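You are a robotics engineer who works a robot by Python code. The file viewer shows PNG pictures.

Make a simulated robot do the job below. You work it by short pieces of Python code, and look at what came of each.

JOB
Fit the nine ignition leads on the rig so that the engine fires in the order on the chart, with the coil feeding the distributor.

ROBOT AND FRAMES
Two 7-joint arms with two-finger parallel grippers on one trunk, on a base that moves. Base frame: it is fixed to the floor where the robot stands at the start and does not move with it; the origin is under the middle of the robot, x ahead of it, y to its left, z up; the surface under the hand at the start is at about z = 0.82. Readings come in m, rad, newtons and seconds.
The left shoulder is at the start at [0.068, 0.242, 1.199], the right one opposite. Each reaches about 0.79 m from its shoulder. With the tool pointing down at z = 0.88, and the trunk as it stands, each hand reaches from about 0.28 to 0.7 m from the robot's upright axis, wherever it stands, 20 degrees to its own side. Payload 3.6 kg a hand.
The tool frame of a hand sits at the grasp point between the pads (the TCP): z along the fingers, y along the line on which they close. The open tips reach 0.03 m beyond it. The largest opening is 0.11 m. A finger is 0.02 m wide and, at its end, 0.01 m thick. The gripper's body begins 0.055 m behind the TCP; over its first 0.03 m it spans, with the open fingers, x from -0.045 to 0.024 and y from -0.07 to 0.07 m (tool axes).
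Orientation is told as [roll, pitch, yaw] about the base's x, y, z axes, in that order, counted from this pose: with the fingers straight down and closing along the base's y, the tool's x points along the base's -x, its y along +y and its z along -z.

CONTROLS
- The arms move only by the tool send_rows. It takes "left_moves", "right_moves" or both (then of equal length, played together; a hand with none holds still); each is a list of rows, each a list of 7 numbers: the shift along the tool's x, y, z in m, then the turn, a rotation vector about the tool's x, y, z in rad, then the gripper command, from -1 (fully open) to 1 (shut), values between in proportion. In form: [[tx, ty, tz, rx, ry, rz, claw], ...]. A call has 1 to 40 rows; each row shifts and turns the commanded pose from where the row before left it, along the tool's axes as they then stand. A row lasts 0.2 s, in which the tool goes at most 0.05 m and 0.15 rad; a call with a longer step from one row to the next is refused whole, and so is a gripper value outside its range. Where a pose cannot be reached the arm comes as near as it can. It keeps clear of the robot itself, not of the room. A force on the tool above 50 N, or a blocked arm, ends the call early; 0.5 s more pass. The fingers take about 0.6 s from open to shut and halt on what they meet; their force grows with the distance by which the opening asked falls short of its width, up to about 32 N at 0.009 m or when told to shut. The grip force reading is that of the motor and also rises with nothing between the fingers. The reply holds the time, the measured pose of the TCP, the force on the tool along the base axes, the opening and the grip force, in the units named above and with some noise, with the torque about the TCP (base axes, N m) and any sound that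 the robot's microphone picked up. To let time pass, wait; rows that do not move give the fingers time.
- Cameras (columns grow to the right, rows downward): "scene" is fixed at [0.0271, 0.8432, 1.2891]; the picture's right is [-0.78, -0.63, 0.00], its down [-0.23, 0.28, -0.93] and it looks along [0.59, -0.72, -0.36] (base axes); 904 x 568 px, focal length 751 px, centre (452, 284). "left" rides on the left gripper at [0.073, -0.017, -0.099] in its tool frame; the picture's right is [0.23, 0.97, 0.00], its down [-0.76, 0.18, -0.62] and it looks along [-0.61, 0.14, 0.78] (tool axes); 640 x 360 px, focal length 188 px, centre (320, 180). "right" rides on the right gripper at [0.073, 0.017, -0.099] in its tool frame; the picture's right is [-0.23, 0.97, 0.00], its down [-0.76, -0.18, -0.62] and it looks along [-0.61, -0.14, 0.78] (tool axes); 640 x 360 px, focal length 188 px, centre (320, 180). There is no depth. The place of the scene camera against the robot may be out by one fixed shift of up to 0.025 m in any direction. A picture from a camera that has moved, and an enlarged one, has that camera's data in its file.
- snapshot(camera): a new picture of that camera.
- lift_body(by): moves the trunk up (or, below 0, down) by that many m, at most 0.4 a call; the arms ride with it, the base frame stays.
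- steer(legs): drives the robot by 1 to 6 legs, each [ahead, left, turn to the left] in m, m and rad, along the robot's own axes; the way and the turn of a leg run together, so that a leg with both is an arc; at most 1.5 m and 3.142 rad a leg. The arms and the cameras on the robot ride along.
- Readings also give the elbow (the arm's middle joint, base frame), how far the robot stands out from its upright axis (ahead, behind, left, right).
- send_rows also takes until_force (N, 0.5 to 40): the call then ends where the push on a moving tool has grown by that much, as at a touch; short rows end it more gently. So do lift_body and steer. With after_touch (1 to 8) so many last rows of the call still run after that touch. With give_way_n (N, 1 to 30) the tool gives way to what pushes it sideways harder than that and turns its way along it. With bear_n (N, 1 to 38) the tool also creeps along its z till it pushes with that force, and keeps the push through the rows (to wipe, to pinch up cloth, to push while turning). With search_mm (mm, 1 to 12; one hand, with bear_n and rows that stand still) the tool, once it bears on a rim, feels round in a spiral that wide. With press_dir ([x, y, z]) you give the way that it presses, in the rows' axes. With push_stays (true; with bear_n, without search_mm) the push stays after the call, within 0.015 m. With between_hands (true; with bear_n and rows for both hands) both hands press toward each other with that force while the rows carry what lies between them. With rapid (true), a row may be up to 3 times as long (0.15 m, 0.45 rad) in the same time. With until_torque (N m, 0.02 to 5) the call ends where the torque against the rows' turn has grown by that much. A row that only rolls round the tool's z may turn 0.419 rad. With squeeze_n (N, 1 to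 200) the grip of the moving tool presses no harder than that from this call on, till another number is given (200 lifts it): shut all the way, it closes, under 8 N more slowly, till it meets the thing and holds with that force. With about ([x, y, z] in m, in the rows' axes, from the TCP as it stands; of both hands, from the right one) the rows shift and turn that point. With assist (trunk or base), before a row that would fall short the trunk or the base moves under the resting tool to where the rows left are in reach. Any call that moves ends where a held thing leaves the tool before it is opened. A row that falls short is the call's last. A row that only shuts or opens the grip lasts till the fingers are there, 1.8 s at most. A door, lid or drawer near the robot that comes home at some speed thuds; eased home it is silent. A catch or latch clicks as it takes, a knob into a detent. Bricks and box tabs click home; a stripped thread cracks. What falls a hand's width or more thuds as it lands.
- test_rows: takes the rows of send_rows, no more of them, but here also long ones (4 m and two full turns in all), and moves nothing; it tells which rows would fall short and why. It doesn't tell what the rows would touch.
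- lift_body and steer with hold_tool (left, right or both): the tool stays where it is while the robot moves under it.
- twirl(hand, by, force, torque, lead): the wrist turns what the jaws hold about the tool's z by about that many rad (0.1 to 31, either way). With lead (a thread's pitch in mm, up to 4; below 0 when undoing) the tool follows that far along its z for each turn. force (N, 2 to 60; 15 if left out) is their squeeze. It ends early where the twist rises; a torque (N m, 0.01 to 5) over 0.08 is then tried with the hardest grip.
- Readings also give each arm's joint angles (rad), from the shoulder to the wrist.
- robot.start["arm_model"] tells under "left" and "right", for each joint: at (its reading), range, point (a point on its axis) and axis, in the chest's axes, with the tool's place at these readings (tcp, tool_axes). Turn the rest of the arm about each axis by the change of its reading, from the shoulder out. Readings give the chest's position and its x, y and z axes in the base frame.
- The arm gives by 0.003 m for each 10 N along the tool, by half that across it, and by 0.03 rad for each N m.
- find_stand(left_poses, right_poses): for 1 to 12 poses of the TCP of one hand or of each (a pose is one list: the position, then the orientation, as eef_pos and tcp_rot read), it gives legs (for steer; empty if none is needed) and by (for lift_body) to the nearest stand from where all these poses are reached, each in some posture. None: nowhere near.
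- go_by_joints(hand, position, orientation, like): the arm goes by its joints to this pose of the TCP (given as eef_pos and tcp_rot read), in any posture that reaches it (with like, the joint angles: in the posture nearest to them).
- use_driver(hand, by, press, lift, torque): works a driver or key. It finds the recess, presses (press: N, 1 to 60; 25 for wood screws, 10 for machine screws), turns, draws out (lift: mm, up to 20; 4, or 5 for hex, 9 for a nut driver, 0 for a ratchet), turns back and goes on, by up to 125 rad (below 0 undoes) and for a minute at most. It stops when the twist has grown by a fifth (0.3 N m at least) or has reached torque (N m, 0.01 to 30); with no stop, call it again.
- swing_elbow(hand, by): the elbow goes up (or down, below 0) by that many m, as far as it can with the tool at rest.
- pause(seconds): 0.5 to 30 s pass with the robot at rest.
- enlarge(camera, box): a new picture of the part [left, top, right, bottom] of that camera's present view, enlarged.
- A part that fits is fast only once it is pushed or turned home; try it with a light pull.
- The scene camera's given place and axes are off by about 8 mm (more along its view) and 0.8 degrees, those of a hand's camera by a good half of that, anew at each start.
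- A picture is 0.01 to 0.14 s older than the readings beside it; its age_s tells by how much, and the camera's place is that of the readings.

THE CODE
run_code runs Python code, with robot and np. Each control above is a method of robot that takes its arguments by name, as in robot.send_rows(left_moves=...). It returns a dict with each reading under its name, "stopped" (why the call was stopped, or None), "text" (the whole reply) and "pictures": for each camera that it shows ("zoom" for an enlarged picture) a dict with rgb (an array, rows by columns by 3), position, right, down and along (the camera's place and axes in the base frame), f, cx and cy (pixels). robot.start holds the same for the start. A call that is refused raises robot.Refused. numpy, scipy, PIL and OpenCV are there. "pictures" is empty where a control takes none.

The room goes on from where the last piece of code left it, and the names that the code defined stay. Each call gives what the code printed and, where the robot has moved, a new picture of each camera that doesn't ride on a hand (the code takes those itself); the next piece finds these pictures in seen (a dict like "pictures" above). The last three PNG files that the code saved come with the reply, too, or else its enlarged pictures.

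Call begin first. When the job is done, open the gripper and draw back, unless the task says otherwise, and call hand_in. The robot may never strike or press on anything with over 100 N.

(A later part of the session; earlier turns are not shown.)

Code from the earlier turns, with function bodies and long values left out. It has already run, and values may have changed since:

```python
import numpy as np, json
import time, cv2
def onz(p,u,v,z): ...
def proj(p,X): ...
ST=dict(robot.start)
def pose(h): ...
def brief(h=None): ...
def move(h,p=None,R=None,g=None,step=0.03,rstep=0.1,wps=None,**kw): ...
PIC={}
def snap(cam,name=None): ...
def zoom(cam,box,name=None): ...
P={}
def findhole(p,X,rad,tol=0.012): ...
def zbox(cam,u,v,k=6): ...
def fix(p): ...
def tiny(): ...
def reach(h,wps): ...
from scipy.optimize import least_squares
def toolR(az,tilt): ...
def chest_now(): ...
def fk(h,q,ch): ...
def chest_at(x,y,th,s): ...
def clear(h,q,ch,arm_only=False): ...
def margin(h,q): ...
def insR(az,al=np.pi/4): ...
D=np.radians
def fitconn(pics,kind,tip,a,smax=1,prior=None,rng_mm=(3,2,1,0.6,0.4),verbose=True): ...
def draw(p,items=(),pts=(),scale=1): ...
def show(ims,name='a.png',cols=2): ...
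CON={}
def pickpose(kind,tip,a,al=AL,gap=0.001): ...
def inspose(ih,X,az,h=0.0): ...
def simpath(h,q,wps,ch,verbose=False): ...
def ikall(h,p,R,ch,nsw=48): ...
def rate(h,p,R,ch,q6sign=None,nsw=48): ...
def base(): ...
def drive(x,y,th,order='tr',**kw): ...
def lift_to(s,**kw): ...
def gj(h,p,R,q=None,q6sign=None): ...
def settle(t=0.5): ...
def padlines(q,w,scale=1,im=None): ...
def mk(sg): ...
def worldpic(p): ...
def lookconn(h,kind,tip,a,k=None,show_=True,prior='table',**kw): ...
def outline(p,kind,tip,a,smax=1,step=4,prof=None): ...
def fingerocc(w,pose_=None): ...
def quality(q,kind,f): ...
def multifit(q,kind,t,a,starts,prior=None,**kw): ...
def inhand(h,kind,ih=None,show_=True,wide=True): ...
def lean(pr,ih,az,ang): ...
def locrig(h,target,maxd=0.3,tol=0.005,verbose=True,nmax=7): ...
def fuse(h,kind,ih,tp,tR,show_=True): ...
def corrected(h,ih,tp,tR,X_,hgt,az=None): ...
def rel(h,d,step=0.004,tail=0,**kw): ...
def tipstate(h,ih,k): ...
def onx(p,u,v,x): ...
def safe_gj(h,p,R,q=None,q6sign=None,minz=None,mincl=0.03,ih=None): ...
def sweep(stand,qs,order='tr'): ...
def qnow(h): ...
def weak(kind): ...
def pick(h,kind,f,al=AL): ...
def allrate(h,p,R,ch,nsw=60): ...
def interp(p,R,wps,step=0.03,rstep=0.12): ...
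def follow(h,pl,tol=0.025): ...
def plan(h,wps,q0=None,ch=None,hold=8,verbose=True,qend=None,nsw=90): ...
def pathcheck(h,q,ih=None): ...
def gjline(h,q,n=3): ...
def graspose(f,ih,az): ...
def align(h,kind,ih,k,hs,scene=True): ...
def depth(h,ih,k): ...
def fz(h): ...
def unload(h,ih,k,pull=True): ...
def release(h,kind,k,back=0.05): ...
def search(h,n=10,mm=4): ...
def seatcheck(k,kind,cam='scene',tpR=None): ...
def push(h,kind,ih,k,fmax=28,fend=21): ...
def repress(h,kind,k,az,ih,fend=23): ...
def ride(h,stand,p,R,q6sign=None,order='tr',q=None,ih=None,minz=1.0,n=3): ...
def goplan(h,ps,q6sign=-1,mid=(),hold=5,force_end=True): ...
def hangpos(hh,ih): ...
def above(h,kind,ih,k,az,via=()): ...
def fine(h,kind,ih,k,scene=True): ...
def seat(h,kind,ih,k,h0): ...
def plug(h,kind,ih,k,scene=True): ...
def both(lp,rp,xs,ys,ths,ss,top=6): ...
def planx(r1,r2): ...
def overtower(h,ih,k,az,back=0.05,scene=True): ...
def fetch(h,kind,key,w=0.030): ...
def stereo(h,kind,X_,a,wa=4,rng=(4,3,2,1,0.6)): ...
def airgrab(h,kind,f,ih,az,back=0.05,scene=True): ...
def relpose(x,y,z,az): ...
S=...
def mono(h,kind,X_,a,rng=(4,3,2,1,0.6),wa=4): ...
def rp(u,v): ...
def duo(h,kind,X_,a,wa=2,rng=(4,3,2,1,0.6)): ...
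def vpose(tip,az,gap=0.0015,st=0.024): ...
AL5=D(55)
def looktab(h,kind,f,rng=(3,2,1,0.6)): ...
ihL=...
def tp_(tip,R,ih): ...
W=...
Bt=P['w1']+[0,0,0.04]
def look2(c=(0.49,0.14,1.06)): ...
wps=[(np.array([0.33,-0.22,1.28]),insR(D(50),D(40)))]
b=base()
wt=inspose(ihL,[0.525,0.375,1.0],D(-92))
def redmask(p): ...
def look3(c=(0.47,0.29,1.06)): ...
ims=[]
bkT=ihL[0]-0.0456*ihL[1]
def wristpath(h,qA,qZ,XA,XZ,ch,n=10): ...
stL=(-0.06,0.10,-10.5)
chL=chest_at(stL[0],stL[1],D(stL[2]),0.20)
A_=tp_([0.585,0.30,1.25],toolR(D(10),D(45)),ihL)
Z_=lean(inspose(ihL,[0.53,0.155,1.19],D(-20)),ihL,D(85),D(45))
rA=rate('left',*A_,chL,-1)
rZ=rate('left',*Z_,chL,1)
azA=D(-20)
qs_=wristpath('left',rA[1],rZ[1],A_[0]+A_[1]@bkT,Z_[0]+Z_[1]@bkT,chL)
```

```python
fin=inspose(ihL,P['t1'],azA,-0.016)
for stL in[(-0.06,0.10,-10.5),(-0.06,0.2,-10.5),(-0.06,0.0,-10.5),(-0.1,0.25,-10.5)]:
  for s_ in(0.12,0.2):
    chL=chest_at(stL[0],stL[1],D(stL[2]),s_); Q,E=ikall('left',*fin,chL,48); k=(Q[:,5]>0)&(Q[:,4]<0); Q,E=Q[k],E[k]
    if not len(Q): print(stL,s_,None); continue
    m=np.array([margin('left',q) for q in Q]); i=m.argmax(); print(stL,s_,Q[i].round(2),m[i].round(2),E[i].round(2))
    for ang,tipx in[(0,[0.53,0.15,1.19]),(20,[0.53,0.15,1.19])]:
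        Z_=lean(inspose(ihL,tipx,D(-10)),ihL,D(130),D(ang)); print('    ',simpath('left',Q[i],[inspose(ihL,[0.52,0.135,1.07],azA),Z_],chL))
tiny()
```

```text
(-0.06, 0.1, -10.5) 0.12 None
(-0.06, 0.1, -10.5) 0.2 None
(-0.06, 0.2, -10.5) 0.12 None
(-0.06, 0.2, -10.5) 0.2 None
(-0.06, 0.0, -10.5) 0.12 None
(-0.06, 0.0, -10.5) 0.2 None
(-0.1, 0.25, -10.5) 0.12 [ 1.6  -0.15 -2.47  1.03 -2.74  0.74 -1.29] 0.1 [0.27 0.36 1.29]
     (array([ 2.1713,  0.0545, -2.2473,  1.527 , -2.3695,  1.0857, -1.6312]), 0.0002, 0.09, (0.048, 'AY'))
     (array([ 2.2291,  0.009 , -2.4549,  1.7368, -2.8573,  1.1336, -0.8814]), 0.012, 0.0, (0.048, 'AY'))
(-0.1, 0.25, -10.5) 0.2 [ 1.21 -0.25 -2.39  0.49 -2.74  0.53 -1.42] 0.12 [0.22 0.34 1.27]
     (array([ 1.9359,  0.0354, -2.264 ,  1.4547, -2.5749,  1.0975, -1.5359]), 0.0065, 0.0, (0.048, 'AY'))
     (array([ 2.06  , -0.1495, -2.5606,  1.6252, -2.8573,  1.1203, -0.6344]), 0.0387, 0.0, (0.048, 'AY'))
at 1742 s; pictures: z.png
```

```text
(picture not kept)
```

```python
def longway(ih,tip0,a0,azF=D(-20),al=AL5):
    pk=pickpose('T',tip0,a0,al=al); c0=np.degrees(np.arctan2(a0[1],a0[0]))
    return [pk,(pk[0]+[0,0,0.12],pk[1]),
      tp_([0.62,0.41,1.15],toolR(D(c0-15),D(25)),ih),
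      tp_([0.56,0.30,1.25],toolR(D(-40),D(5)),ih),
      tp_([0.52,0.21,1.25],toolR(D(-100),D(0)),ih),
      tp_([0.50,0.16,1.22],toolR(D(-150),D(-20)),ih),
      lean(inspose(ih,[0.51,0.135,1.14],azF+D(10)),ih,D(120),D(12)),
      inspose(ih,[0.53,0.118,1.04],azF),inspose(ih,P['t1'],azF,-0.016)]
LW=longway(ihL,*CON['aT']); out=[]
for x in(0.0,0.05,0.10):
  for y in(0.2,0.29):
    for th in(0,15,30,45):
      for s_ in(0.0,0.1):
        ch=chest_at(x,y,D(th),s_); Q,E=ikall('right',*LW[0],ch,16)
        if not len(Q): continue
        for sg in(-1,1):
            k=np.sign(Q[:,5])==sg
            if not k.any(): continue
            r=rate('right',*LW[0],ch,sg,24)
            if r is None: continue
            q,e,mg,cl=simpath('right',r[1],LW[1:],ch)
            out.append((e,-mg,cl,(x,y,th,s_),sg,r[1].round(2),r[2],r[3],q.round(2)))
out.sort(key=lambda t:(t[0]>0.002,t[1]))
for o in out[:10]: print(o)
tiny()
```

```text
(0.0698, -0.0, (-0.031, 'A6b'), (0.0, 0.2, 30, 0.0), -1, array([ 1.7 , -0.06, -2.48,  0.93,  1.59, -0.76, -1.42]), 0.09, 0.03, array([ 1.96,  0.92, -2.26,  2.43,  1.57, -2.41,  3.  ]))
(0.2925, -0.0, (-0.068, 'A5b'), (0.0, 0.2, 30, 0.0), 1, array([ 1.7 , -0.06, -2.48,  0.93, -1.94,  0.76,  1.32]), 0.09, 0.03, array([ 0.1 ,  0.9 , -0.03,  2.51, -2.86,  2.23,  3.  ]))
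(0.1502, -0.0, (-0.032, 'b1'), (0.0, 0.2, 45, 0.0), -1, array([ 0.8 ,  0.34, -0.63,  1.37,  0.64, -1.65, -1.72]), 0.75, -0.024, array([ 2.24, -0.4 ,  2.56,  2.51,  0.63, -0.9 , -1.9 ]))
(0.2594, -0.0, (-0.069, 'A5b'), (0.0, 0.2, 45, 0.0), 1, array([ 1.76,  0.42, -2.36,  1.37, -2.41,  0.96,  1.58]), 0.21, -0.024, array([ 2.68,  2.56, -2.52,  2.51, -2.86,  2.07,  3.  ]))
(0.107, -0.0, (0.022, 'AY'), (0.0, 0.2, 45, 0.1), -1, array([ 0.74,  0.16, -0.53,  0.86,  0.3 , -1.16, -1.95]), 0.56, 0.023, array([-0.22,  0.02,  0.2 ,  2.34, -0.15, -1.74,  1.37]))
(0.319, -0.0, (-0.023, 'A5b'), (0.0, 0.2, 45, 0.1), 1, array([ 1.32,  0.29, -2.15,  0.86, -2.43,  0.82,  1.42]), 0.42, 0.023, array([-0.37, -0.21,  0.42,  2.51, -2.86,  1.56,  3.  ]))
(0.0545, -0.0, (-0.007, 'A5b'), (0.0, 0.29, 15, 0.0), -1, array([ 1.62, -0.11, -2.25,  0.92,  1.43, -0.81, -1.59]), 0.29, 0.032, array([ 1.92,  0.91, -2.2 ,  2.34,  1.23, -2.09,  2.9 ]))
(0.2756, -0.0, (-0.023, 'A5b'), (0.0, 0.29, 15, 0.0), 1, array([ 1.62, -0.11, -2.25,  0.92, -2.13,  0.81,  1.13]), 0.29, 0.032, array([ 0.24,  0.82, -0.2 ,  2.51, -2.86,  2.03,  3.  ]))
(0.0887, -0.0, (-0.036, 'A5b'), (0.0, 0.29, 30, 0.0), -1, array([ 1.75,  0.27, -2.35,  1.37,  1.19, -0.88, -1.16]), 0.22, -0.0, array([ 1.42,  1.43, -1.72,  2.51,  1.17, -2.31,  2.87]))
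(0.2438, -0.0, (-0.038, 'AY'), (0.0, 0.29, 30, 0.0), 1, array([ 1.75,  0.27, -2.35,  1.37, -2.41,  0.88,  1.52]), 0.22, -0.0, array([ 2.9 ,  2.54, -2.56,  2.51, -2.86,  1.92,  3.  ]))
at 1742 s; pictures: z.png
```

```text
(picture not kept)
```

```python
out=[]
for psi in(-20,-28):
 fin=inspose(ihL,P['t1'],D(psi),-0.016); fin2=inspose(ihL,[0.53,0.12,1.04],D(psi))
 for x in(-0.15,-0.08,0.0):
  for y in(0.0,0.15,0.29):
    for th in(-25,-10,10):
      for s_ in(-0.08,0.0,0.08):
        ch=chest_at(x,y,D(th),s_); Q,E=ikall('left',*fin,ch,24)
        if not len(Q): continue
        k=(Q[:,5]>0)&(Q[:,4]<0); Q,E=Q[k],E[k]
        if not len(Q): continue
        m=np.array([min(margin('left',q),clear('left',q,ch,True)[0]*12) for q in Q]); i=m.argmax()
        out.append((round(m[i],2),psi,(x,y,th,s_),Q[i].round(2),E[i].round(2),clear('left',Q[i],ch,True)))
out.sort(key=lambda t:-t[0])
for o in out[:12]: print(o)
tiny()
```

```text
(np.float64(0.5), -28, (-0.15, 0.0, 10, -0.08), array([ 2.07,  0.29, -2.07,  1.4 , -2.08,  0.44, -2.35]), array([0.18, 0.37, 1.19]), (0.047, 'A5a'))
(np.float64(0.49), -28, (-0.15, 0.0, 10, 0.0), array([ 1.79,  0.21, -2.07,  1.18, -2.12,  0.32, -2.36]), array([0.17, 0.34, 1.21]), (0.047, 'A5a'))
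(np.float64(0.44), -28, (-0.15, 0.29, -10, -0.08), array([ 2.05,  0.04, -2.03,  1.26, -2.42,  0.86, -1.97]), array([0.28, 0.45, 1.19]), (0.047, 'A5a'))
(np.float64(0.42), -20, (-0.15, 0.0, 10, -0.08), array([ 1.92,  0.31, -1.82,  1.44, -2.41,  0.77, -2.31]), array([0.19, 0.38, 1.15]), (0.035, 'AY'))
(np.float64(0.41), -20, (-0.15, 0.0, 10, 0.0), array([ 1.81,  0.18, -2.09,  1.23, -2.45,  0.48, -2.01]), array([0.18, 0.34, 1.22]), (0.035, 'AY'))
(np.float64(0.4), -20, (-0.15, 0.0, 10, 0.08), array([ 1.53,  0.09, -2.05,  0.93, -2.46,  0.33, -2.06]), array([0.16, 0.3 , 1.23]), (0.035, 'AY'))
(np.float64(0.4), -28, (-0.15, 0.0, -10, -0.08), array([ 2.01,  0.95, -1.91,  1.84, -2.47,  0.76, -2.33]), array([0.23, 0.42, 1.15]), (0.047, 'A5a'))
(np.float64(0.39), -28, (-0.08, 0.0, 10, -0.08), array([ 1.98,  0.48, -1.87,  1.76, -2.47,  0.74, -2.24]), array([0.23, 0.42, 1.17]), (0.047, 'A5a'))
(np.float64(0.39), -28, (-0.08, 0.15, 10, -0.08), array([ 2.13, -0.  , -2.03,  1.53, -2.48,  0.74, -1.87]), array([0.27, 0.43, 1.21]), (0.047, 'A5a'))
(np.float64(0.38), -20, (-0.15, 0.29, -10, -0.08), array([ 2.04, -0.02, -2.03,  1.21, -2.47,  1.02, -1.92]), array([0.28, 0.43, 1.18]), (0.035, 'AY'))
(np.float64(0.36), -28, (-0.15, 0.15, 10, -0.08), array([ 1.76, -0.04, -1.59,  1.14, -2.45,  0.88, -2.57]), array([0.22, 0.42, 1.11]), (0.047, 'A5a'))
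(np.float64(0.36), -28, (-0.15, 0.29, -10, 0.0), array([ 1.77, -0.03, -2.06,  1.03, -2.5 ,  0.72, -1.93]), array([0.26, 0.43, 1.2 ]), (0.047, 'A5a'))
at 1742 s; pictures: z.png
```

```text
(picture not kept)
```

```python
azA=D(-24); fin=inspose(ihL,P['t1'],azA,-0.016)
best=[]
for stL in[(-0.15,0.05,-10.5),(-0.15,0.15,-10.5),(-0.15,0.26,-10.5),(-0.2,0.1,-10.5),(-0.2,0.2,-10.5)]:
  for s_ in(-0.05,0.0):
    chL=chest_at(stL[0],stL[1],D(stL[2]),s_); Q,E=ikall('left',*fin,chL,48)
    if not len(Q): continue
    k=(Q[:,5]>0)&(Q[:,4]<0); Q,E=Q[k],E[k]
    if not len(Q): continue
    m=np.array([margin('left',q) for q in Q]); i=m.argmax()
    Z_=lean(inspose(ihL,[0.51,0.15,1.19],D(0)),ihL,D(160),D(20))
    sp=simpath('left',Q[i],[inspose(ihL,[0.52,0.13,1.06],azA),Z_],chL); print(stL,s_,Q[i].round(2),m[i].round(2),E[i].round(2),'->',sp[0].round(2),sp[1:])
    best.append((stL,s_,Q[i],sp))
tiny()
```

```text
(-0.15, 0.05, -10.5) -0.05 [ 2.02  0.74 -2.08  1.78 -2.69  0.8  -1.95] 0.17 [0.25 0.42 1.2 ] -> [ 2.46  0.8  -1.98  2.08 -2.85  1.51 -1.85] (0.0001, 0.01, (0.059, 'AY'))
(-0.15, 0.05, -10.5) 0.0 [ 1.73  0.73 -1.9   1.66 -2.79  0.79 -2.02] 0.07 [0.24 0.41 1.2 ] -> [ 2.5   0.69 -2.28  2.08 -2.86  1.36 -1.53] (0.0152, 0.0, (0.059, 'AY'))
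(-0.15, 0.15, -10.5) -0.05 [ 2.13  0.36 -2.26  1.62 -2.64  0.78 -1.64] 0.22 [0.28 0.41 1.24] -> [ 2.57  0.4  -2.14  1.91 -2.7   1.45 -1.59] (0.0001, 0.16, (0.059, 'AY'))
(-0.15, 0.15, -10.5) 0.0 [ 1.95  0.32 -2.27  1.5  -2.75  0.73 -1.57] 0.11 [0.27 0.4  1.25] -> [ 2.4   0.38 -2.16  1.9  -2.85  1.47 -1.51] (0.0001, 0.02, (0.059, 'AY'))
(-0.15, 0.26, -10.5) -0.05 [ 2.04  0.06 -2.17  1.3  -2.48  0.83 -1.76] 0.39 [0.28 0.42 1.22] -> [ 2.53  0.05 -2.12  1.59 -2.56  1.43 -1.57] (0.0001, 0.31, (0.059, 'AY'))
(-0.15, 0.26, -10.5) 0.0 [ 1.86  0.01 -2.19  1.16 -2.54  0.76 -1.73] 0.32 [0.26 0.41 1.23] -> [ 2.37  0.03 -2.16  1.57 -2.67  1.44 -1.48] (0.0001, 0.19, (0.059, 'AY'))
(-0.2, 0.1, -10.5) -0.05 [ 2.01  0.5  -2.12  1.47 -2.51  0.67 -1.96] 0.35 [0.23 0.4  1.21] -> [ 2.44  0.57 -2.06  1.82 -2.77  1.36 -1.74] (0.0001, 0.09, (0.059, 'AY'))
(-0.2, 0.1, -10.5) 0.0 [ 1.83  0.45 -2.1   1.33 -2.59  0.6  -1.9 ] 0.27 [0.22 0.38 1.22] -> [ 2.34  0.53 -2.17  1.8  -2.86  1.3  -1.58] (0.0024, 0.0, (0.059, 'AY'))
(-0.2, 0.2, -10.5) -0.05 [ 1.94  0.22 -2.06  1.24 -2.45  0.75 -1.99] 0.41 [0.24 0.41 1.19] -> [ 2.43  0.25 -2.08  1.59 -2.67  1.37 -1.66] (0.0001, 0.19, (0.059, 'AY'))
(-0.2, 0.2, -10.5) 0.0 [ 1.82  0.14 -2.18  1.08 -2.44  0.6  -1.87] 0.39 [0.22 0.39 1.22] -> [ 2.3   0.21 -2.15  1.57 -2.75  1.34 -1.55] (0.0001, 0.11, (0.059, 'AY'))
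at 1742 s; pictures: z.png
```

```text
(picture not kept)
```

```python
A_=tp_([0.56,0.31,1.26],toolR(D(10),D(35)),ihL)
W2=[lean(inspose(ihL,[0.55,0.39,1.08],D(-108)),ihL,D(232),D(35)),tp_([0.58,0.41,1.17],toolR(D(50),D(0)),ihL),A_]
chL=chest_at(-0.16,0.24,D(-10.5),-0.05)
q=qnow('left')
for w in W2+[(A_[0],A_[1],chest_at(-0.16,0.24,D(-10.5),0.12)),(A_[0],A_[1],chL)]:
    q,e,mg,cl=simpath('left',q,[w],chest_now() if len(w)==2 else w[2]); bk=w[0]+w[1]@bkT
    print(q.round(2),e,mg,cl,'dist',np.linalg.norm(bk-Bt).round(3))
if reach('left',W2):
    move('left',wps=W2,step=0.012,rstep=0.07); settle(1); a1=look3((0.48,0.28,1.12)); a2=draw(snap('scene'))
    b=base(); drive(-0.16,0.24,np.degrees(b[2]),hold_tool='left')
    lift_to(-0.05,hold_tool='left'); settle(); brief()
    show([a1,a2])
```

```text
[ 1.41  0.99 -1.35  1.79  2.13 -1.5  -0.6 ] 0.0001 0.35 (0.174, 'scam') dist 0.26
[ 1.78  0.73 -1.53  1.56  2.41 -2.13 -0.51] 0.0 0.45 (0.179, 'A4') dist 0.331
[ 1.94  0.55 -1.53  1.99  2.08 -2.22 -0.62] 0.0 0.5 (0.198, 'A4') dist 0.338
[ 1.74  0.37 -1.36  1.17  1.63 -1.92 -1.43] 0.0 0.63 (0.194, 'scam') dist 0.338
[ 2.19  0.28 -1.3   0.97  1.98 -2.27 -1.39] 0.0 0.6 (0.058, 'A3') dist 0.338
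base [-0.1627  0.2437 -0.189 ] None
lift -0.05 None
left t 1758.3 p [0.5165 0.3019 1.2852] rpy [-0.001  0.612 -2.971] F [0.7, 0.8, -0.4] w 0.0145 gf 32.1 q [2.162, 0.265, -1.241, 0.955, 1.944, -2.302, -1.391] stop None
right t 1758.3 p [ 0.1653 -0.037   1.1119] rpy [ 0.004 -0.695  0.862] F [0.2, -0.1, 0.8] w 0.0399 gf 0.1 q [1.318, 1.323, -0.616, 2.423, 2.327, -1.543, 0.524] stop None
at 1758 s; pictures: scene, a.png
```

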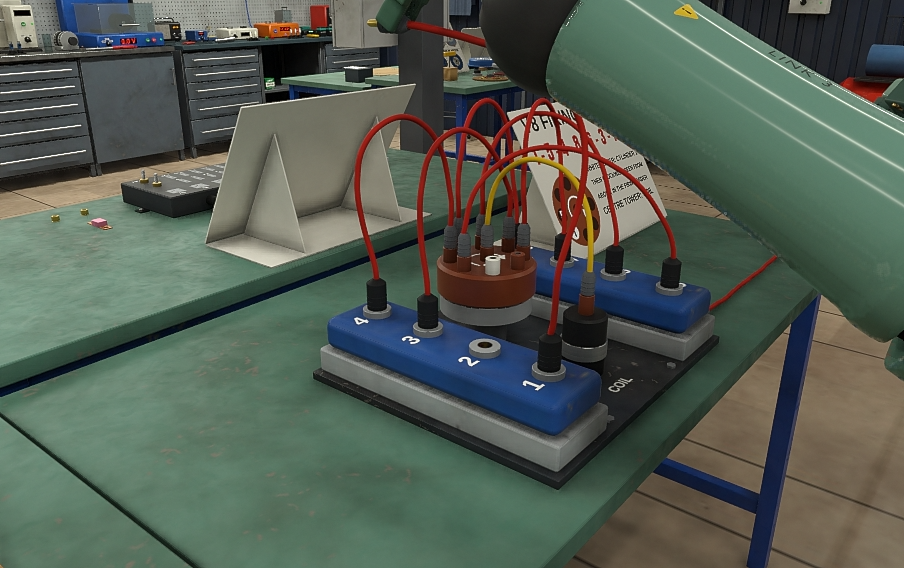

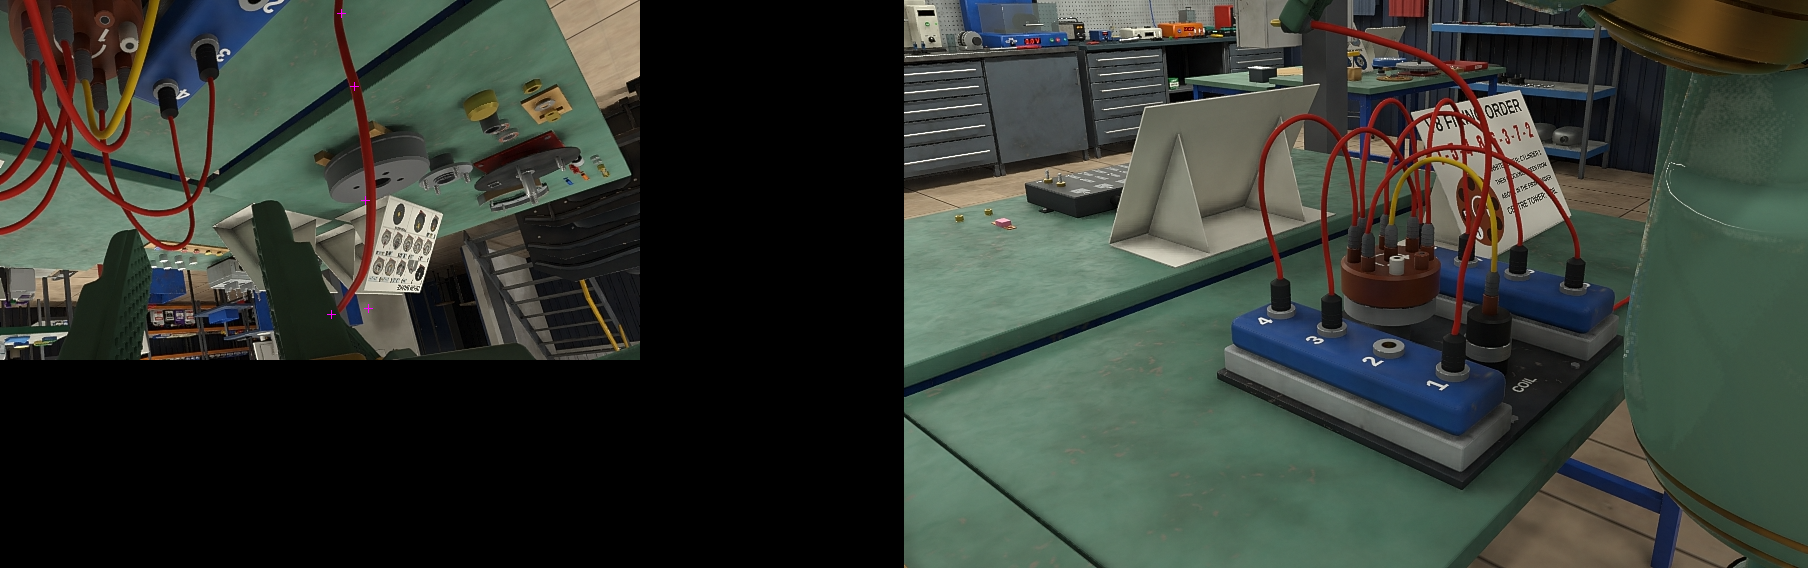

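```python
chL=chest_now()
Q,E=ikall('left',*fin,chL,48); k=(Q[:,5]>0)&(Q[:,4]<0); Q=Q[k]; qfin=Q[np.argmax([margin('left',q) for q in Q])]; print(qfin.round(2),margin('left',qfin))
Z_=lean(inspose(ihL,[0.52,0.14,1.21],D(-15)),ihL,D(110),D(10))
sp=simpath('left',qfin,[inspose(ihL,[0.52,0.13,1.06],azA),Z_],chL); print(sp); qZ=sp[0]
q0=qnow('left'); p0,Rc=pose('left'); X0=p0+Rc@bkT
K=[(np.r_[2.2,0.15,-1.7,1.3,1.5,-0.25,-1.3],np.array([0.535,0.23,1.29])),(np.r_[2.35,0.1,-1.95,1.45,-2.0,0.25,-1.4],np.array([0.53,0.16,1.28])),(qZ,Z_[0]+Z_[1]@bkT)]
path=[]; qa,Xa_=q0,X0
for (qb,Xb),n in zip(K,(6,10,4)):
    seg=wristpath('left',qa,qb,Xa_,Xb,chL,n); path+=seg; qa,Xa_=seg[-1],Xb
for q in path:
    p_,R_,pts,_=fk('left',q,chL); print(q.round(2),round(margin('left',q),2),'back',(p_+R_@bkT).round(2),np.linalg.norm(p_+R_@bkT-Bt).round(3),'z',R_[:,2].round(1),'exit',(-R_@ihL[1]).round(1),'wr',np.round(pts[5],2),clear('left',q,chL))
tiny()
```

```text
[ 2.03  0.11 -2.18  1.3  -2.47  0.79 -1.78] 0.3845295979703174
(array([ 2.4677,  0.2568, -1.9877,  1.4394, -2.1402,  1.0668, -2.0191]), 0.0, 0.41, (0.059, 'AY'))
[ 2.19  0.4  -1.34  1.16  1.87 -1.96 -1.38] 0.77 back [0.52 0.29 1.27] 0.343 z [ 0.7 -0.1 -0.7] exit [-1.  -0.2 -0.1] wr [0.39 0.31 1.43] (0.173, 'A3')
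[ 2.22  0.53 -1.43  1.32  1.8  -1.62 -1.36] 0.74 back [0.52 0.28 1.27] 0.347 z [ 0.7 -0.2 -0.6] exit [-1.  -0.2 -0.2] wr [0.38 0.33 1.41] (0.171, 'A3')
[ 2.24  0.62 -1.52  1.43  1.72 -1.28 -1.35] 0.72 back [0.53 0.27 1.28] 0.351 z [ 0.8 -0.4 -0.5] exit [-1.  -0.2 -0.2] wr [0.38 0.36 1.39] (0.159, 'A3')
[ 2.25  0.7  -1.61  1.5   1.65 -0.93 -1.33] 0.72 back [0.53 0.25 1.28] 0.355 z [ 0.7 -0.5 -0.4] exit [-1.  -0.2 -0.2] wr [0.38 0.38 1.37] (0.138, 'A3')
[ 2.25  0.74 -1.7   1.52  1.57 -0.59 -1.32] 0.72 back [0.53 0.24 1.29] 0.36 z [ 0.7 -0.7 -0.2] exit [-1.  -0.1 -0.2] wr [0.39 0.39 1.34] (0.117, 'A3')
[ 2.23  0.75 -1.79  1.52  1.5  -0.25 -1.3 ] 0.74 back [0.54 0.23 1.29] 0.365 z [ 0.7 -0.7 -0.1] exit [-1.  -0.1 -0.2] wr [0.41 0.39 1.31] (0.098, 'A3')
[ 2.24  0.73 -1.81  1.54  1.15 -0.2  -1.31] 0.72 back [0.53 0.22 1.29] 0.364 z [ 0.7 -0.7 -0. ] exit [-0.9 -0.  -0.5] wr [0.4  0.39 1.3 ] (0.084, 'A3')
[ 2.25  0.72 -1.84  1.55  0.8  -0.15 -1.32] 0.72 back [0.53 0.22 1.29] 0.363 z [ 0.7 -0.8  0. ] exit [-0.7  0.1 -0.7] wr [0.4  0.38 1.29] (0.079, 'A3')
[ 2.26  0.7  -1.87  1.54  0.45 -0.1  -1.33] 0.69 back [0.53 0.21 1.29] 0.362 z [ 0.6 -0.8  0. ] exit [-0.5  0.3 -0.8] wr [0.41 0.37 1.29] (0.086, 'A3')
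[ 2.27  0.68 -1.9   1.52  0.1  -0.05 -1.34] 0.67 back [0.53 0.2  1.29] 0.361 z [ 0.6 -0.8  0. ] exit [-0.3  0.5 -0.8] wr [0.41 0.37 1.29] (0.098, 'A3')
[ 2.29  0.65 -1.93  1.51 -0.25  0.   -1.35] 0.64 back [0.53 0.19 1.29] 0.361 z [ 0.6 -0.8  0. ] exit [-0.   0.7 -0.8] wr [0.41 0.36 1.29] (0.102, 'A3')
[ 2.32  0.63 -1.95  1.49 -0.6   0.05 -1.36] 0.61 back [0.53 0.19 1.28] 0.36 z [ 0.5 -0.8 -0. ] exit [ 0.2  0.8 -0.6] wr [0.41 0.36 1.3 ] (0.096, 'A3')
[ 2.34  0.6  -1.98  1.48 -0.95  0.1  -1.37] 0.59 back [0.53 0.18 1.28] 0.36 z [ 0.5 -0.8 -0.1] exit [ 0.3  0.9 -0.3] wr [0.41 0.35 1.31] (0.079, 'A3')
[ 2.37  0.56 -2.    1.48 -1.3   0.15 -1.38] 0.56 back [0.53 0.17 1.28] 0.36 z [ 0.6 -0.8 -0.1] exit [0.4 0.9 0.1] wr [0.4  0.33 1.31] (0.071, 'A3')
[ 2.4   0.53 -2.03  1.49 -1.65  0.2  -1.39] 0.54 back [0.53 0.17 1.28] 0.36 z [ 0.6 -0.8 -0.2] exit [0.3 0.9 0.4] wr [0.39 0.32 1.31] (0.079, 'A3')
[ 2.43  0.49 -2.06  1.51 -2.    0.25 -1.4 ] 0.5 back [0.53 0.16 1.28] 0.36 z [ 0.6 -0.7 -0.2] exit [0.2 0.7 0.7] wr [0.39 0.31 1.31] (0.083, 'A3')
[ 2.45  0.45 -2.05  1.52 -2.04  0.45 -1.55] 0.52 back [0.53 0.16 1.27] 0.353 z [ 0.7 -0.7 -0.3] exit [0.1 0.6 0.8] wr [0.37 0.29 1.32] (0.091, 'A3')
[ 2.46  0.4  -2.03  1.51 -2.07  0.66 -1.71] 0.5 back [0.52 0.15 1.27] 0.347 z [ 0.8 -0.5 -0.4] exit [0.  0.5 0.9] wr [0.36 0.26 1.33] (0.101, 'A3')
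[ 2.47  0.33 -2.01  1.49 -2.11  0.86 -1.86] 0.5 back [0.52 0.15 1.26] 0.341 z [ 0.8 -0.4 -0.4] exit [-0.   0.3  0.9] wr [0.35 0.24 1.34] (0.113, 'A3')
[ 2.47  0.26 -1.99  1.44 -2.14  1.07 -2.02] 0.5 back [0.52 0.15 1.25] 0.335 z [ 0.8 -0.3 -0.5] exit [-0.1  0.2  1. ] wr [0.34 0.21 1.34] (0.125, 'A3')
at 1758 s; pictures: z.png
```

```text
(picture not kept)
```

```python
Z_=lean(inspose(ihL,[0.515,0.14,1.17],D(-18)),ihL,D(110),D(10))
qZ=simpath('left',qfin,[inspose(ihL,[0.52,0.13,1.06],azA),Z_],chL)[0]
K=[(np.r_[2.2,0.55,-1.75,1.5,1.5,-0.35,-1.3],np.array([0.52,0.23,1.27])),(np.r_[2.4,0.4,-2.0,1.55,-2.0,0.35,-1.4],np.array([0.51,0.16,1.24])),(qZ,Z_[0]+Z_[1]@bkT)]
path=[]; qa,Xa_=q0,X0
for (qb,Xb),n in zip(K,(4,7,3)):
    seg=wristpath('left',qa,qb,Xa_,Xb,chL,n); path+=seg; qa,Xa_=seg[-1],Xb
print(min(clear('left',q,chL) for q in path),min(margin('left',q) for q in path))
ims=[]
for i,q in enumerate(path):
    p_,R_,_,_=fk('left',q,chest_now()); r=gj('left',p_,R_,q); dq=np.abs(qnow('left')-q).max()
    print(i,qnow('left').round(2),round(dq,2),ST['left_contact_force'],ST['left_width'])
    if i in(3,7,10): ims.append(draw(snap('scene'))[:420,200:800])
    if r['stopped'] or dq>0.5 or np.linalg.norm(ST['left_contact_force'])>4: break
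settle(1); show(ims,cols=3)
```

```text
(0.069, 'A3') 0.5141664161290644
0 [ 2.2   0.47 -1.35  1.27  1.83 -1.84 -1.36] 0.03 [-0.7, -1.0, -0.3] 0.0145
1 [ 2.19  0.63 -1.45  1.47  1.7  -1.37 -1.34] 0.06 [0.5, 0.4, 0.0] 0.0145
2 [ 2.19  0.73 -1.57  1.57  1.6  -0.89 -1.32] 0.07 [-0.1, -0.2, 0.0] 0.0145
3 [ 2.2   0.78 -1.73  1.59  1.49 -0.38 -1.3 ] 0.04 [0.0, -0.4, -0.5] 0.0145
4 [ 2.24  0.76 -1.82  1.63  1.   -0.25 -1.31] 0.0 [-0.3, 0.3, 0.2] 0.0145
5 [ 2.26  0.74 -1.88  1.64  0.49 -0.15 -1.31] 0.02 [0.1, 0.4, -0.2] 0.0145
6 [ 2.26  0.72 -1.92  1.62  0.21 -0.06 -1.56] 0.21 [-0.4, -0.6, 0.6] 0.0145
7 [ 2.32  0.68 -1.98  1.59 -0.5   0.04 -1.34] 0.02 [-0.5, 0.2, 0.1] 0.0146
8 [ 2.31  0.63 -1.98  1.56 -1.    0.15 -1.39] 0.03 [-0.7, -0.1, 0.1] 0.0146
9 [ 2.37  0.59 -1.98  1.58 -1.54  0.28 -1.38] 0.04 [-0.1, -1.1, 0.2] 0.0146
10 [ 2.4   0.53 -2.03  1.62 -2.    0.37 -1.43] 0.03 [0.9, -0.5, 0.1] 0.0146
11 [ 2.4   0.47 -2.01  1.61 -2.11  0.59 -1.57] 0.02 [-0.4, 0.4, -0.9] 0.0146
12 [ 2.41  0.39 -2.    1.59 -2.19  0.81 -1.74] 0.02 [0.1, -0.7, 0.1] 0.0146
13 [ 2.42  0.31 -2.    1.56 -2.25  1.02 -1.92] 0.02 [-0.6, -0.1, -0.6] 0.0146
at 1780 s; pictures: scene, a.png
```

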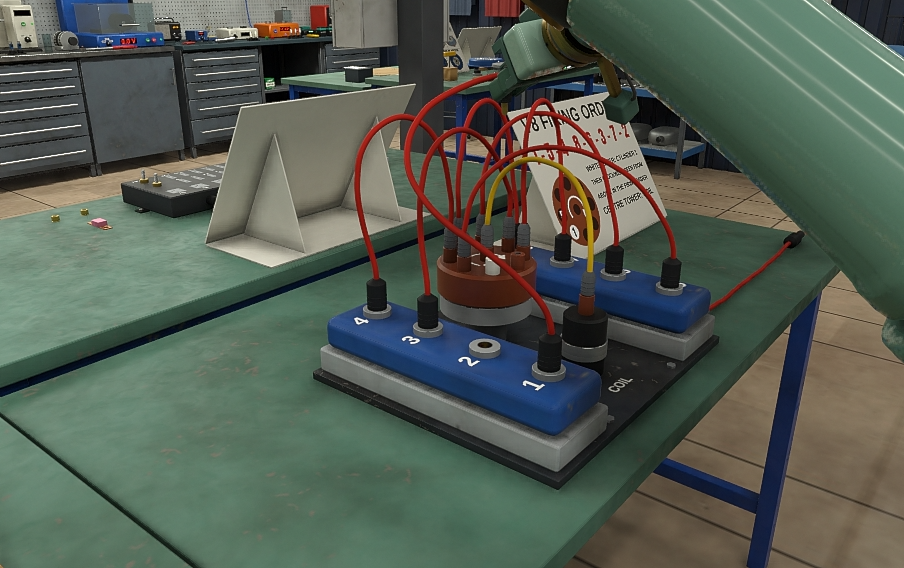

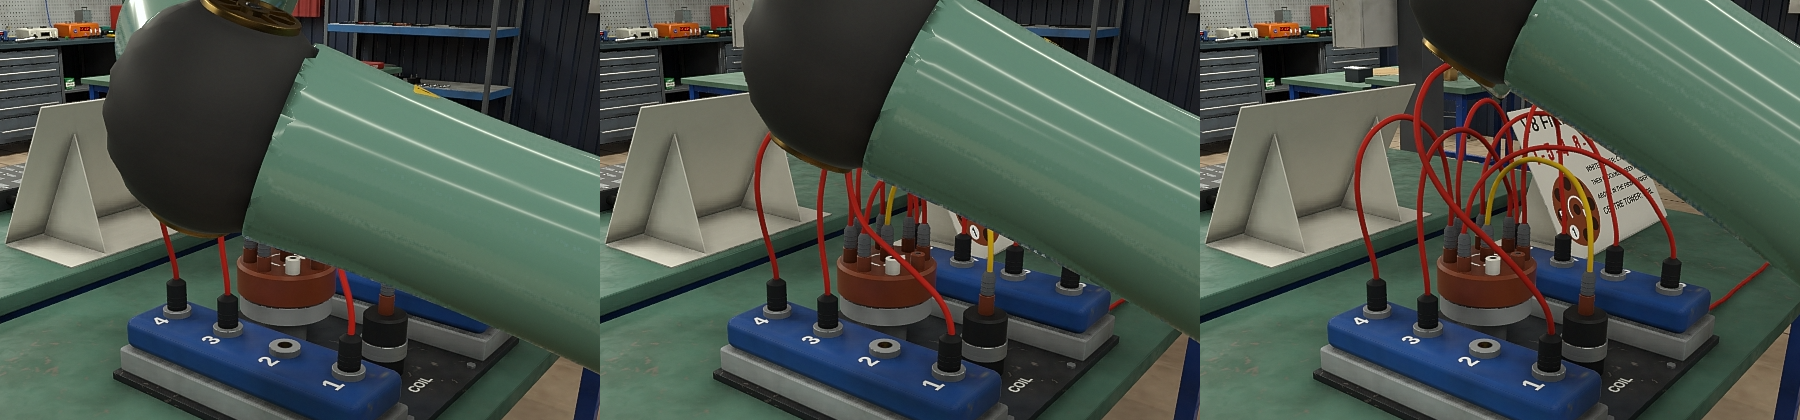

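```python
ws=[inspose(ihL,[0.525,0.125,1.09],azA),inspose(ihL,[0.535,0.115,1.025],azA)]
print(simpath('left',qnow('left'),ws+[inspose(ihL,P['t1'],azA,0.022),fin],chest_now(),verbose=True))
ims=[]
for w in ws:
    if reach('left',[w]): move('left',wps=[w],step=0.008,rstep=0.05); settle(1); ims.append(draw(snap('scene'))[:420,250:750])
brief('left'); show(ims+[draw(snap('left'))],cols=3)
```

```text
[ 2.31  0.23 -2.05  1.48 -2.21  0.95 -2.08] 0.0 0.52 (0.119, 'A5a')
    [ 2.18  0.2  -2.08  1.45 -2.37  0.91 -1.94] 0.0 0.48 (0.075, 'A5a')
    [ 2.09  0.15 -2.09  1.33 -2.4   0.86 -1.94] 0.0 0.46 (0.047, 'A5a')
    [ 2.01  0.14 -2.11  1.32 -2.5   0.85 -1.85] 0.0 0.36 (0.044, 'AY')
(array([ 2.0132,  0.1407, -2.1055,  1.3238, -2.5033,  0.8463, -1.8532]), 0.0, 0.36, (0.044, 'AY'))
left t 1786.9 p [0.5121 0.1262 1.0694] rpy [ 0.001 -0.968 -0.418] F [0.8, -0.2, 0.2] w 0.0146 gf 31.6 q [2.175, 0.19, -2.098, 1.452, -2.372, 0.902, -1.92] stop None
at 1787 s; pictures: scene, a.png
```

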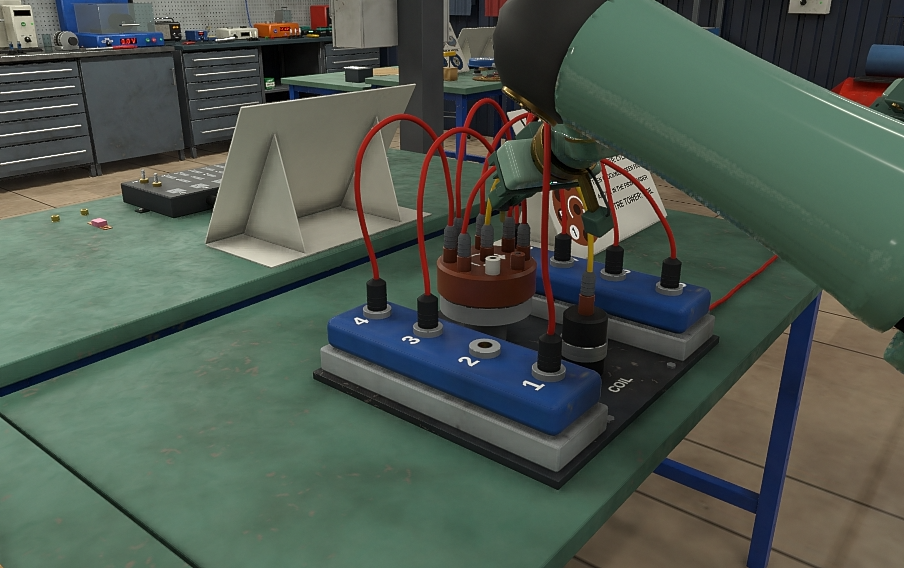

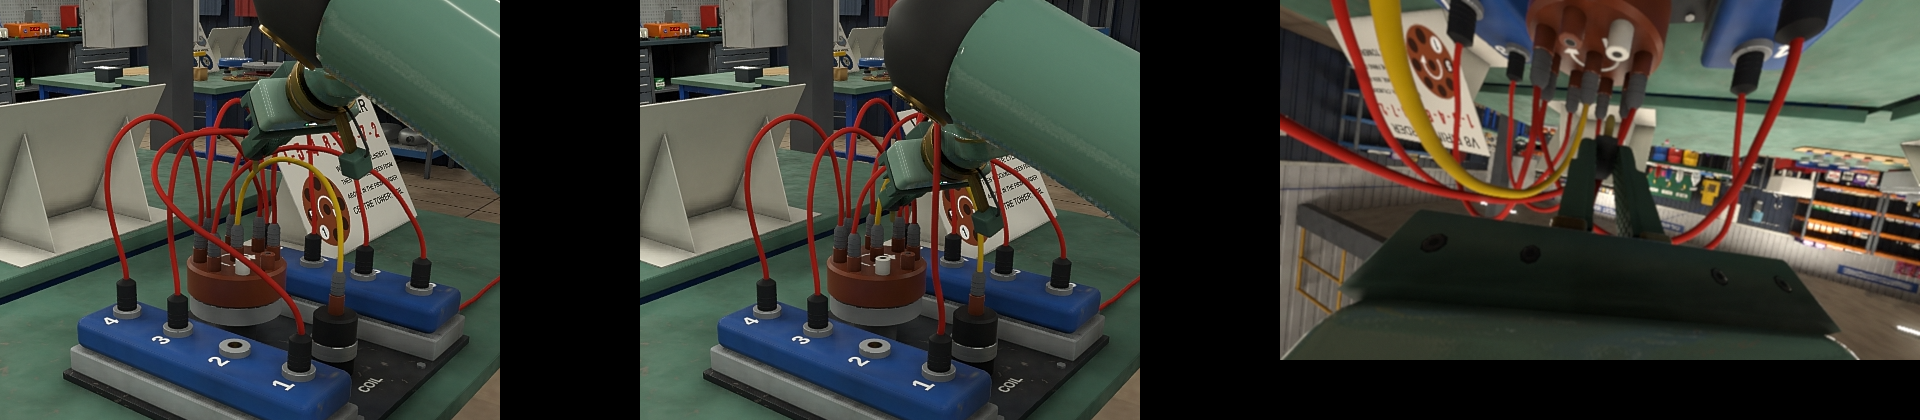

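```python
ok=above('left','T',ihL,'t1',azA)
ih_=inhand('left','T',ihL,show_=False,wide=False); print(ih_, ihL); ims=[draw(snap('left')),draw(PIC['ih'],[('T',*ih_)])]
(tp,tR),ks=locrig('left','t1'); print('tip-hole',((tp+tR@ih_[0]-P['t1'])*1000).round(1))
fuse('left','T',ih_,tp,tR); ims+=[PIC['fuse'],PIC['hole']]; show(ims); brief('left')
```

```text
T tip [ 0.0237 -0.0004  0.0447] axis [ 0.834 -0.006  0.552] n 83 inl 0.99 med 0.075
  quality 0.98
  in-hand angle 56.5 grasp pt [-0.003  -0.0002  0.0271]
(array([ 0.0237, -0.0004,  0.0447]), array([ 0.8337, -0.0059,  0.5522])) (array([ 0.0229, -0.0003,  0.0442]), array([0.825 , 0.0005, 0.5651]))
    t1 score 0.02 r 0.976 res 0.05 off [ 0.0014 -0.0003  0.    ] False
  locrig [] d [0. 0. 0. 0. 0. 0.] maxres None
tip-hole [ 2.1 -0.4 20.2]
  fuse: slide -0.26 mm, left over [0.01 0.68] J [-0.59  0.01] quality 0.55
left t 1788.5 p [0.5346 0.1149 1.0349] rpy [ 0.001 -0.968 -0.418] F [0.5, -0.2, -0.5] w 0.0146 gf 31.7 q [2.072, 0.133, -2.108, 1.309, -2.393, 0.838, -1.922] stop None
at 1788 s; pictures: scene, a.png
```

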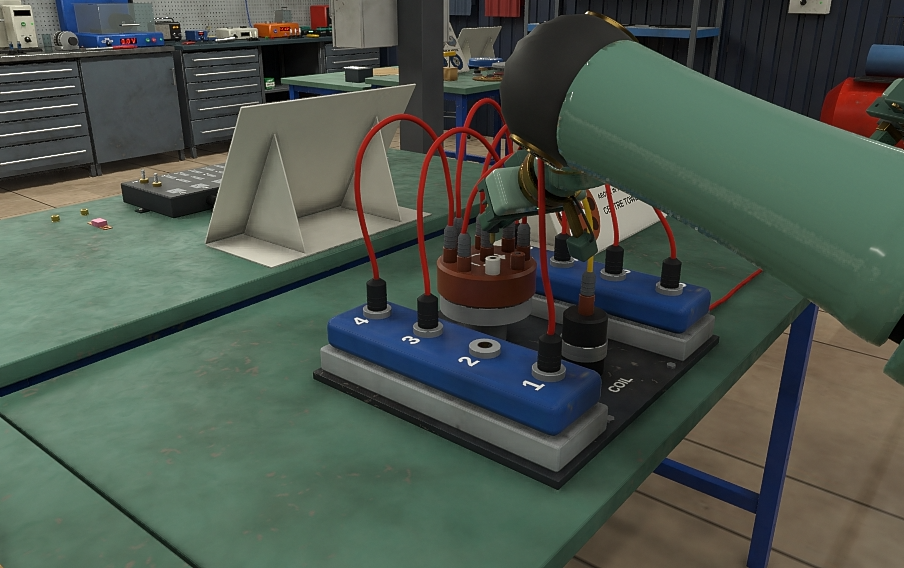

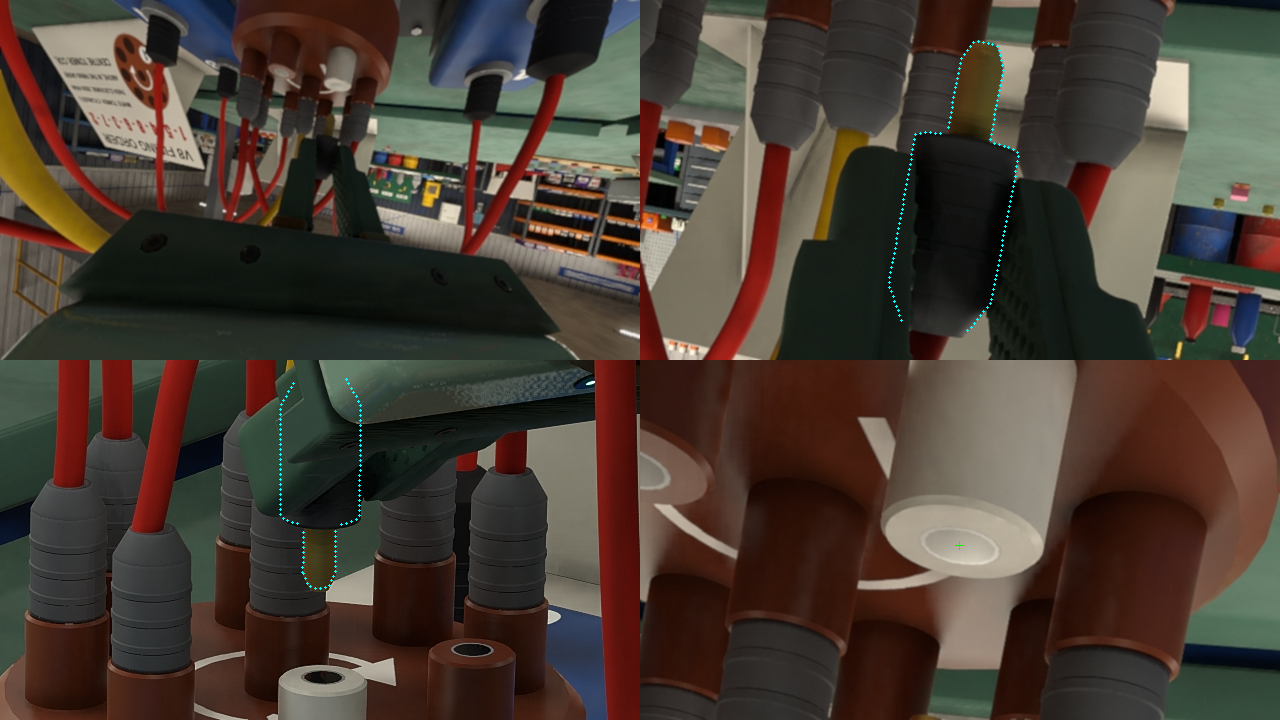

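```python
a_=(ih_[1]+ihL[1]); ihL3=((ih_[0]+ihL[0])/2,a_/np.linalg.norm(a_))
ok=plug('left','T',ihL3,'t1'); print(ok); brief('left')
if ok: show([draw(snap('left')),draw(fix(zoom('scene',zbox('scene',520,220,2.5))))])
```

```text
t1 score 0.02 r 0.975 res 0.052 off [ 0.0014 -0.0003  0.    ] False
  locrig [] d [0. 0. 0. 0. 0. 0.] maxres None
tip-hole [ 2.1 -0.4 20.7] axis [-0.01   0.002 -1.   ]
target not seen
NOT SEATED
False
left t 1788.5 p [0.5346 0.1149 1.0349] rpy [ 0.001 -0.968 -0.418] F [0.5, -0.2, -0.5] w 0.0146 gf 31.7 q [2.072, 0.133, -2.108, 1.309, -2.393, 0.838, -1.922] stop None
at 1788 s; pictures: a.png
```

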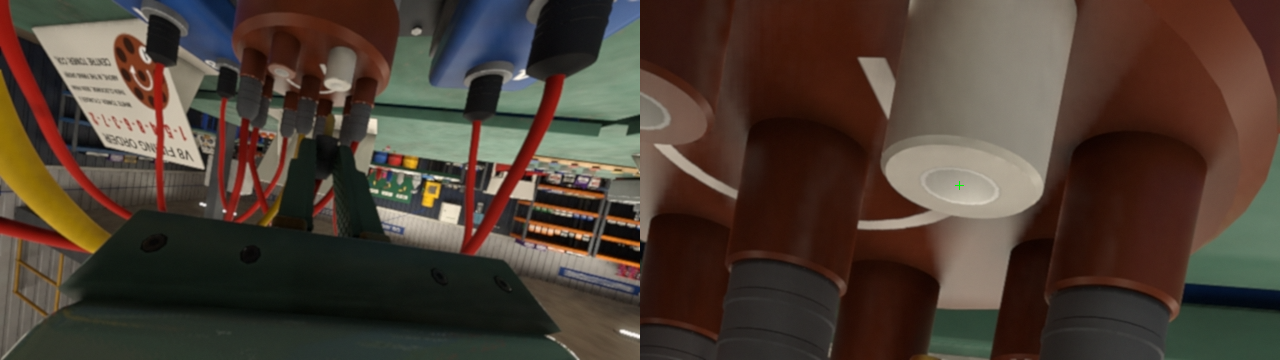

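```python
def offs(h,ih,k):
    p0,Rc=pose(h); tip=p0+Rc@ih[0]; aw=Rc@ih[1]
    p=worldpic(snap(h)); q=worldpic(zoom(h,zbox(h,*proj(p,P[k])))); c,sc,rr,res_=findhole(q,P[k],0.004,0.004)
    H=onz(q,*c,P[k][2]); d=(H-q['position'])[:2]; n1=np.array([-d[1],d[0]])/np.linalg.norm(d); e1=(tip-H)[:2]@n1
    im=draw(q); cv2.drawMarker(im,tuple(int(x) for x in c),(0,255,0),cv2.MARKER_CROSS,15)
    qs=fix(zoom('scene',zbox('scene',*proj(S,tip))))
    f=fitconn([qs],'T',tip,aw,smax=0.0177,prior=lambda t,a: np.r_[(a-aw)*3,((t-tip)@qs['along'])*100],rng_mm=(2,1,0.6),verbose=False)
    d=(f[0]-qs['position'])[:2]; n2=np.array([-d[1],d[0]])/np.linalg.norm(d); e2=(f[0]-P[k])[:2]@n2
    A=np.vstack([n1/0.3,n2/0.25,np.eye(2)/1.2]); b=np.r_[e1/0.3,e2/0.25,(tip-P[k])[:2]/1.2]; e=np.linalg.lstsq(A,b,rcond=None)[0]
    print('read',((tip-P[k])*1000).round(1),'hand lat',round(e1*1000,2),'(r',round(rr/0.004,2),') scene lat',round(e2*1000,2),'-> e',(e*1000).round(1))
    return np.r_[e,(tip-P[k])[2]],[im,draw(qs,[('T',*f)])[104:464,132:772]]
e,ims=offs('left',ihL3,'t1')
p0,Rc=pose('left'); Rt_=inspose(ihL3,P['t1'],azA)[1]; tip=p0+Rc@ihL3[0]
move('left',tip-e+[0,0,0.011]-Rt_@ihL3[0],Rt_,step=0.004); settle()
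e,ims2=offs('left',ihL3,'t1'); show(ims+ims2)
```

```text
read [ 2.1 -0.4 20.7] hand lat 0.17 (r 0.98 ) scene lat 1.31 -> e [ 1.9 -0.4]
read [-0.5 -1.9  9.1] hand lat 2.18 (r 0.91 ) scene lat -0.53 -> e [-2.2  2.5]
at 1790 s; pictures: scene, a.png
```

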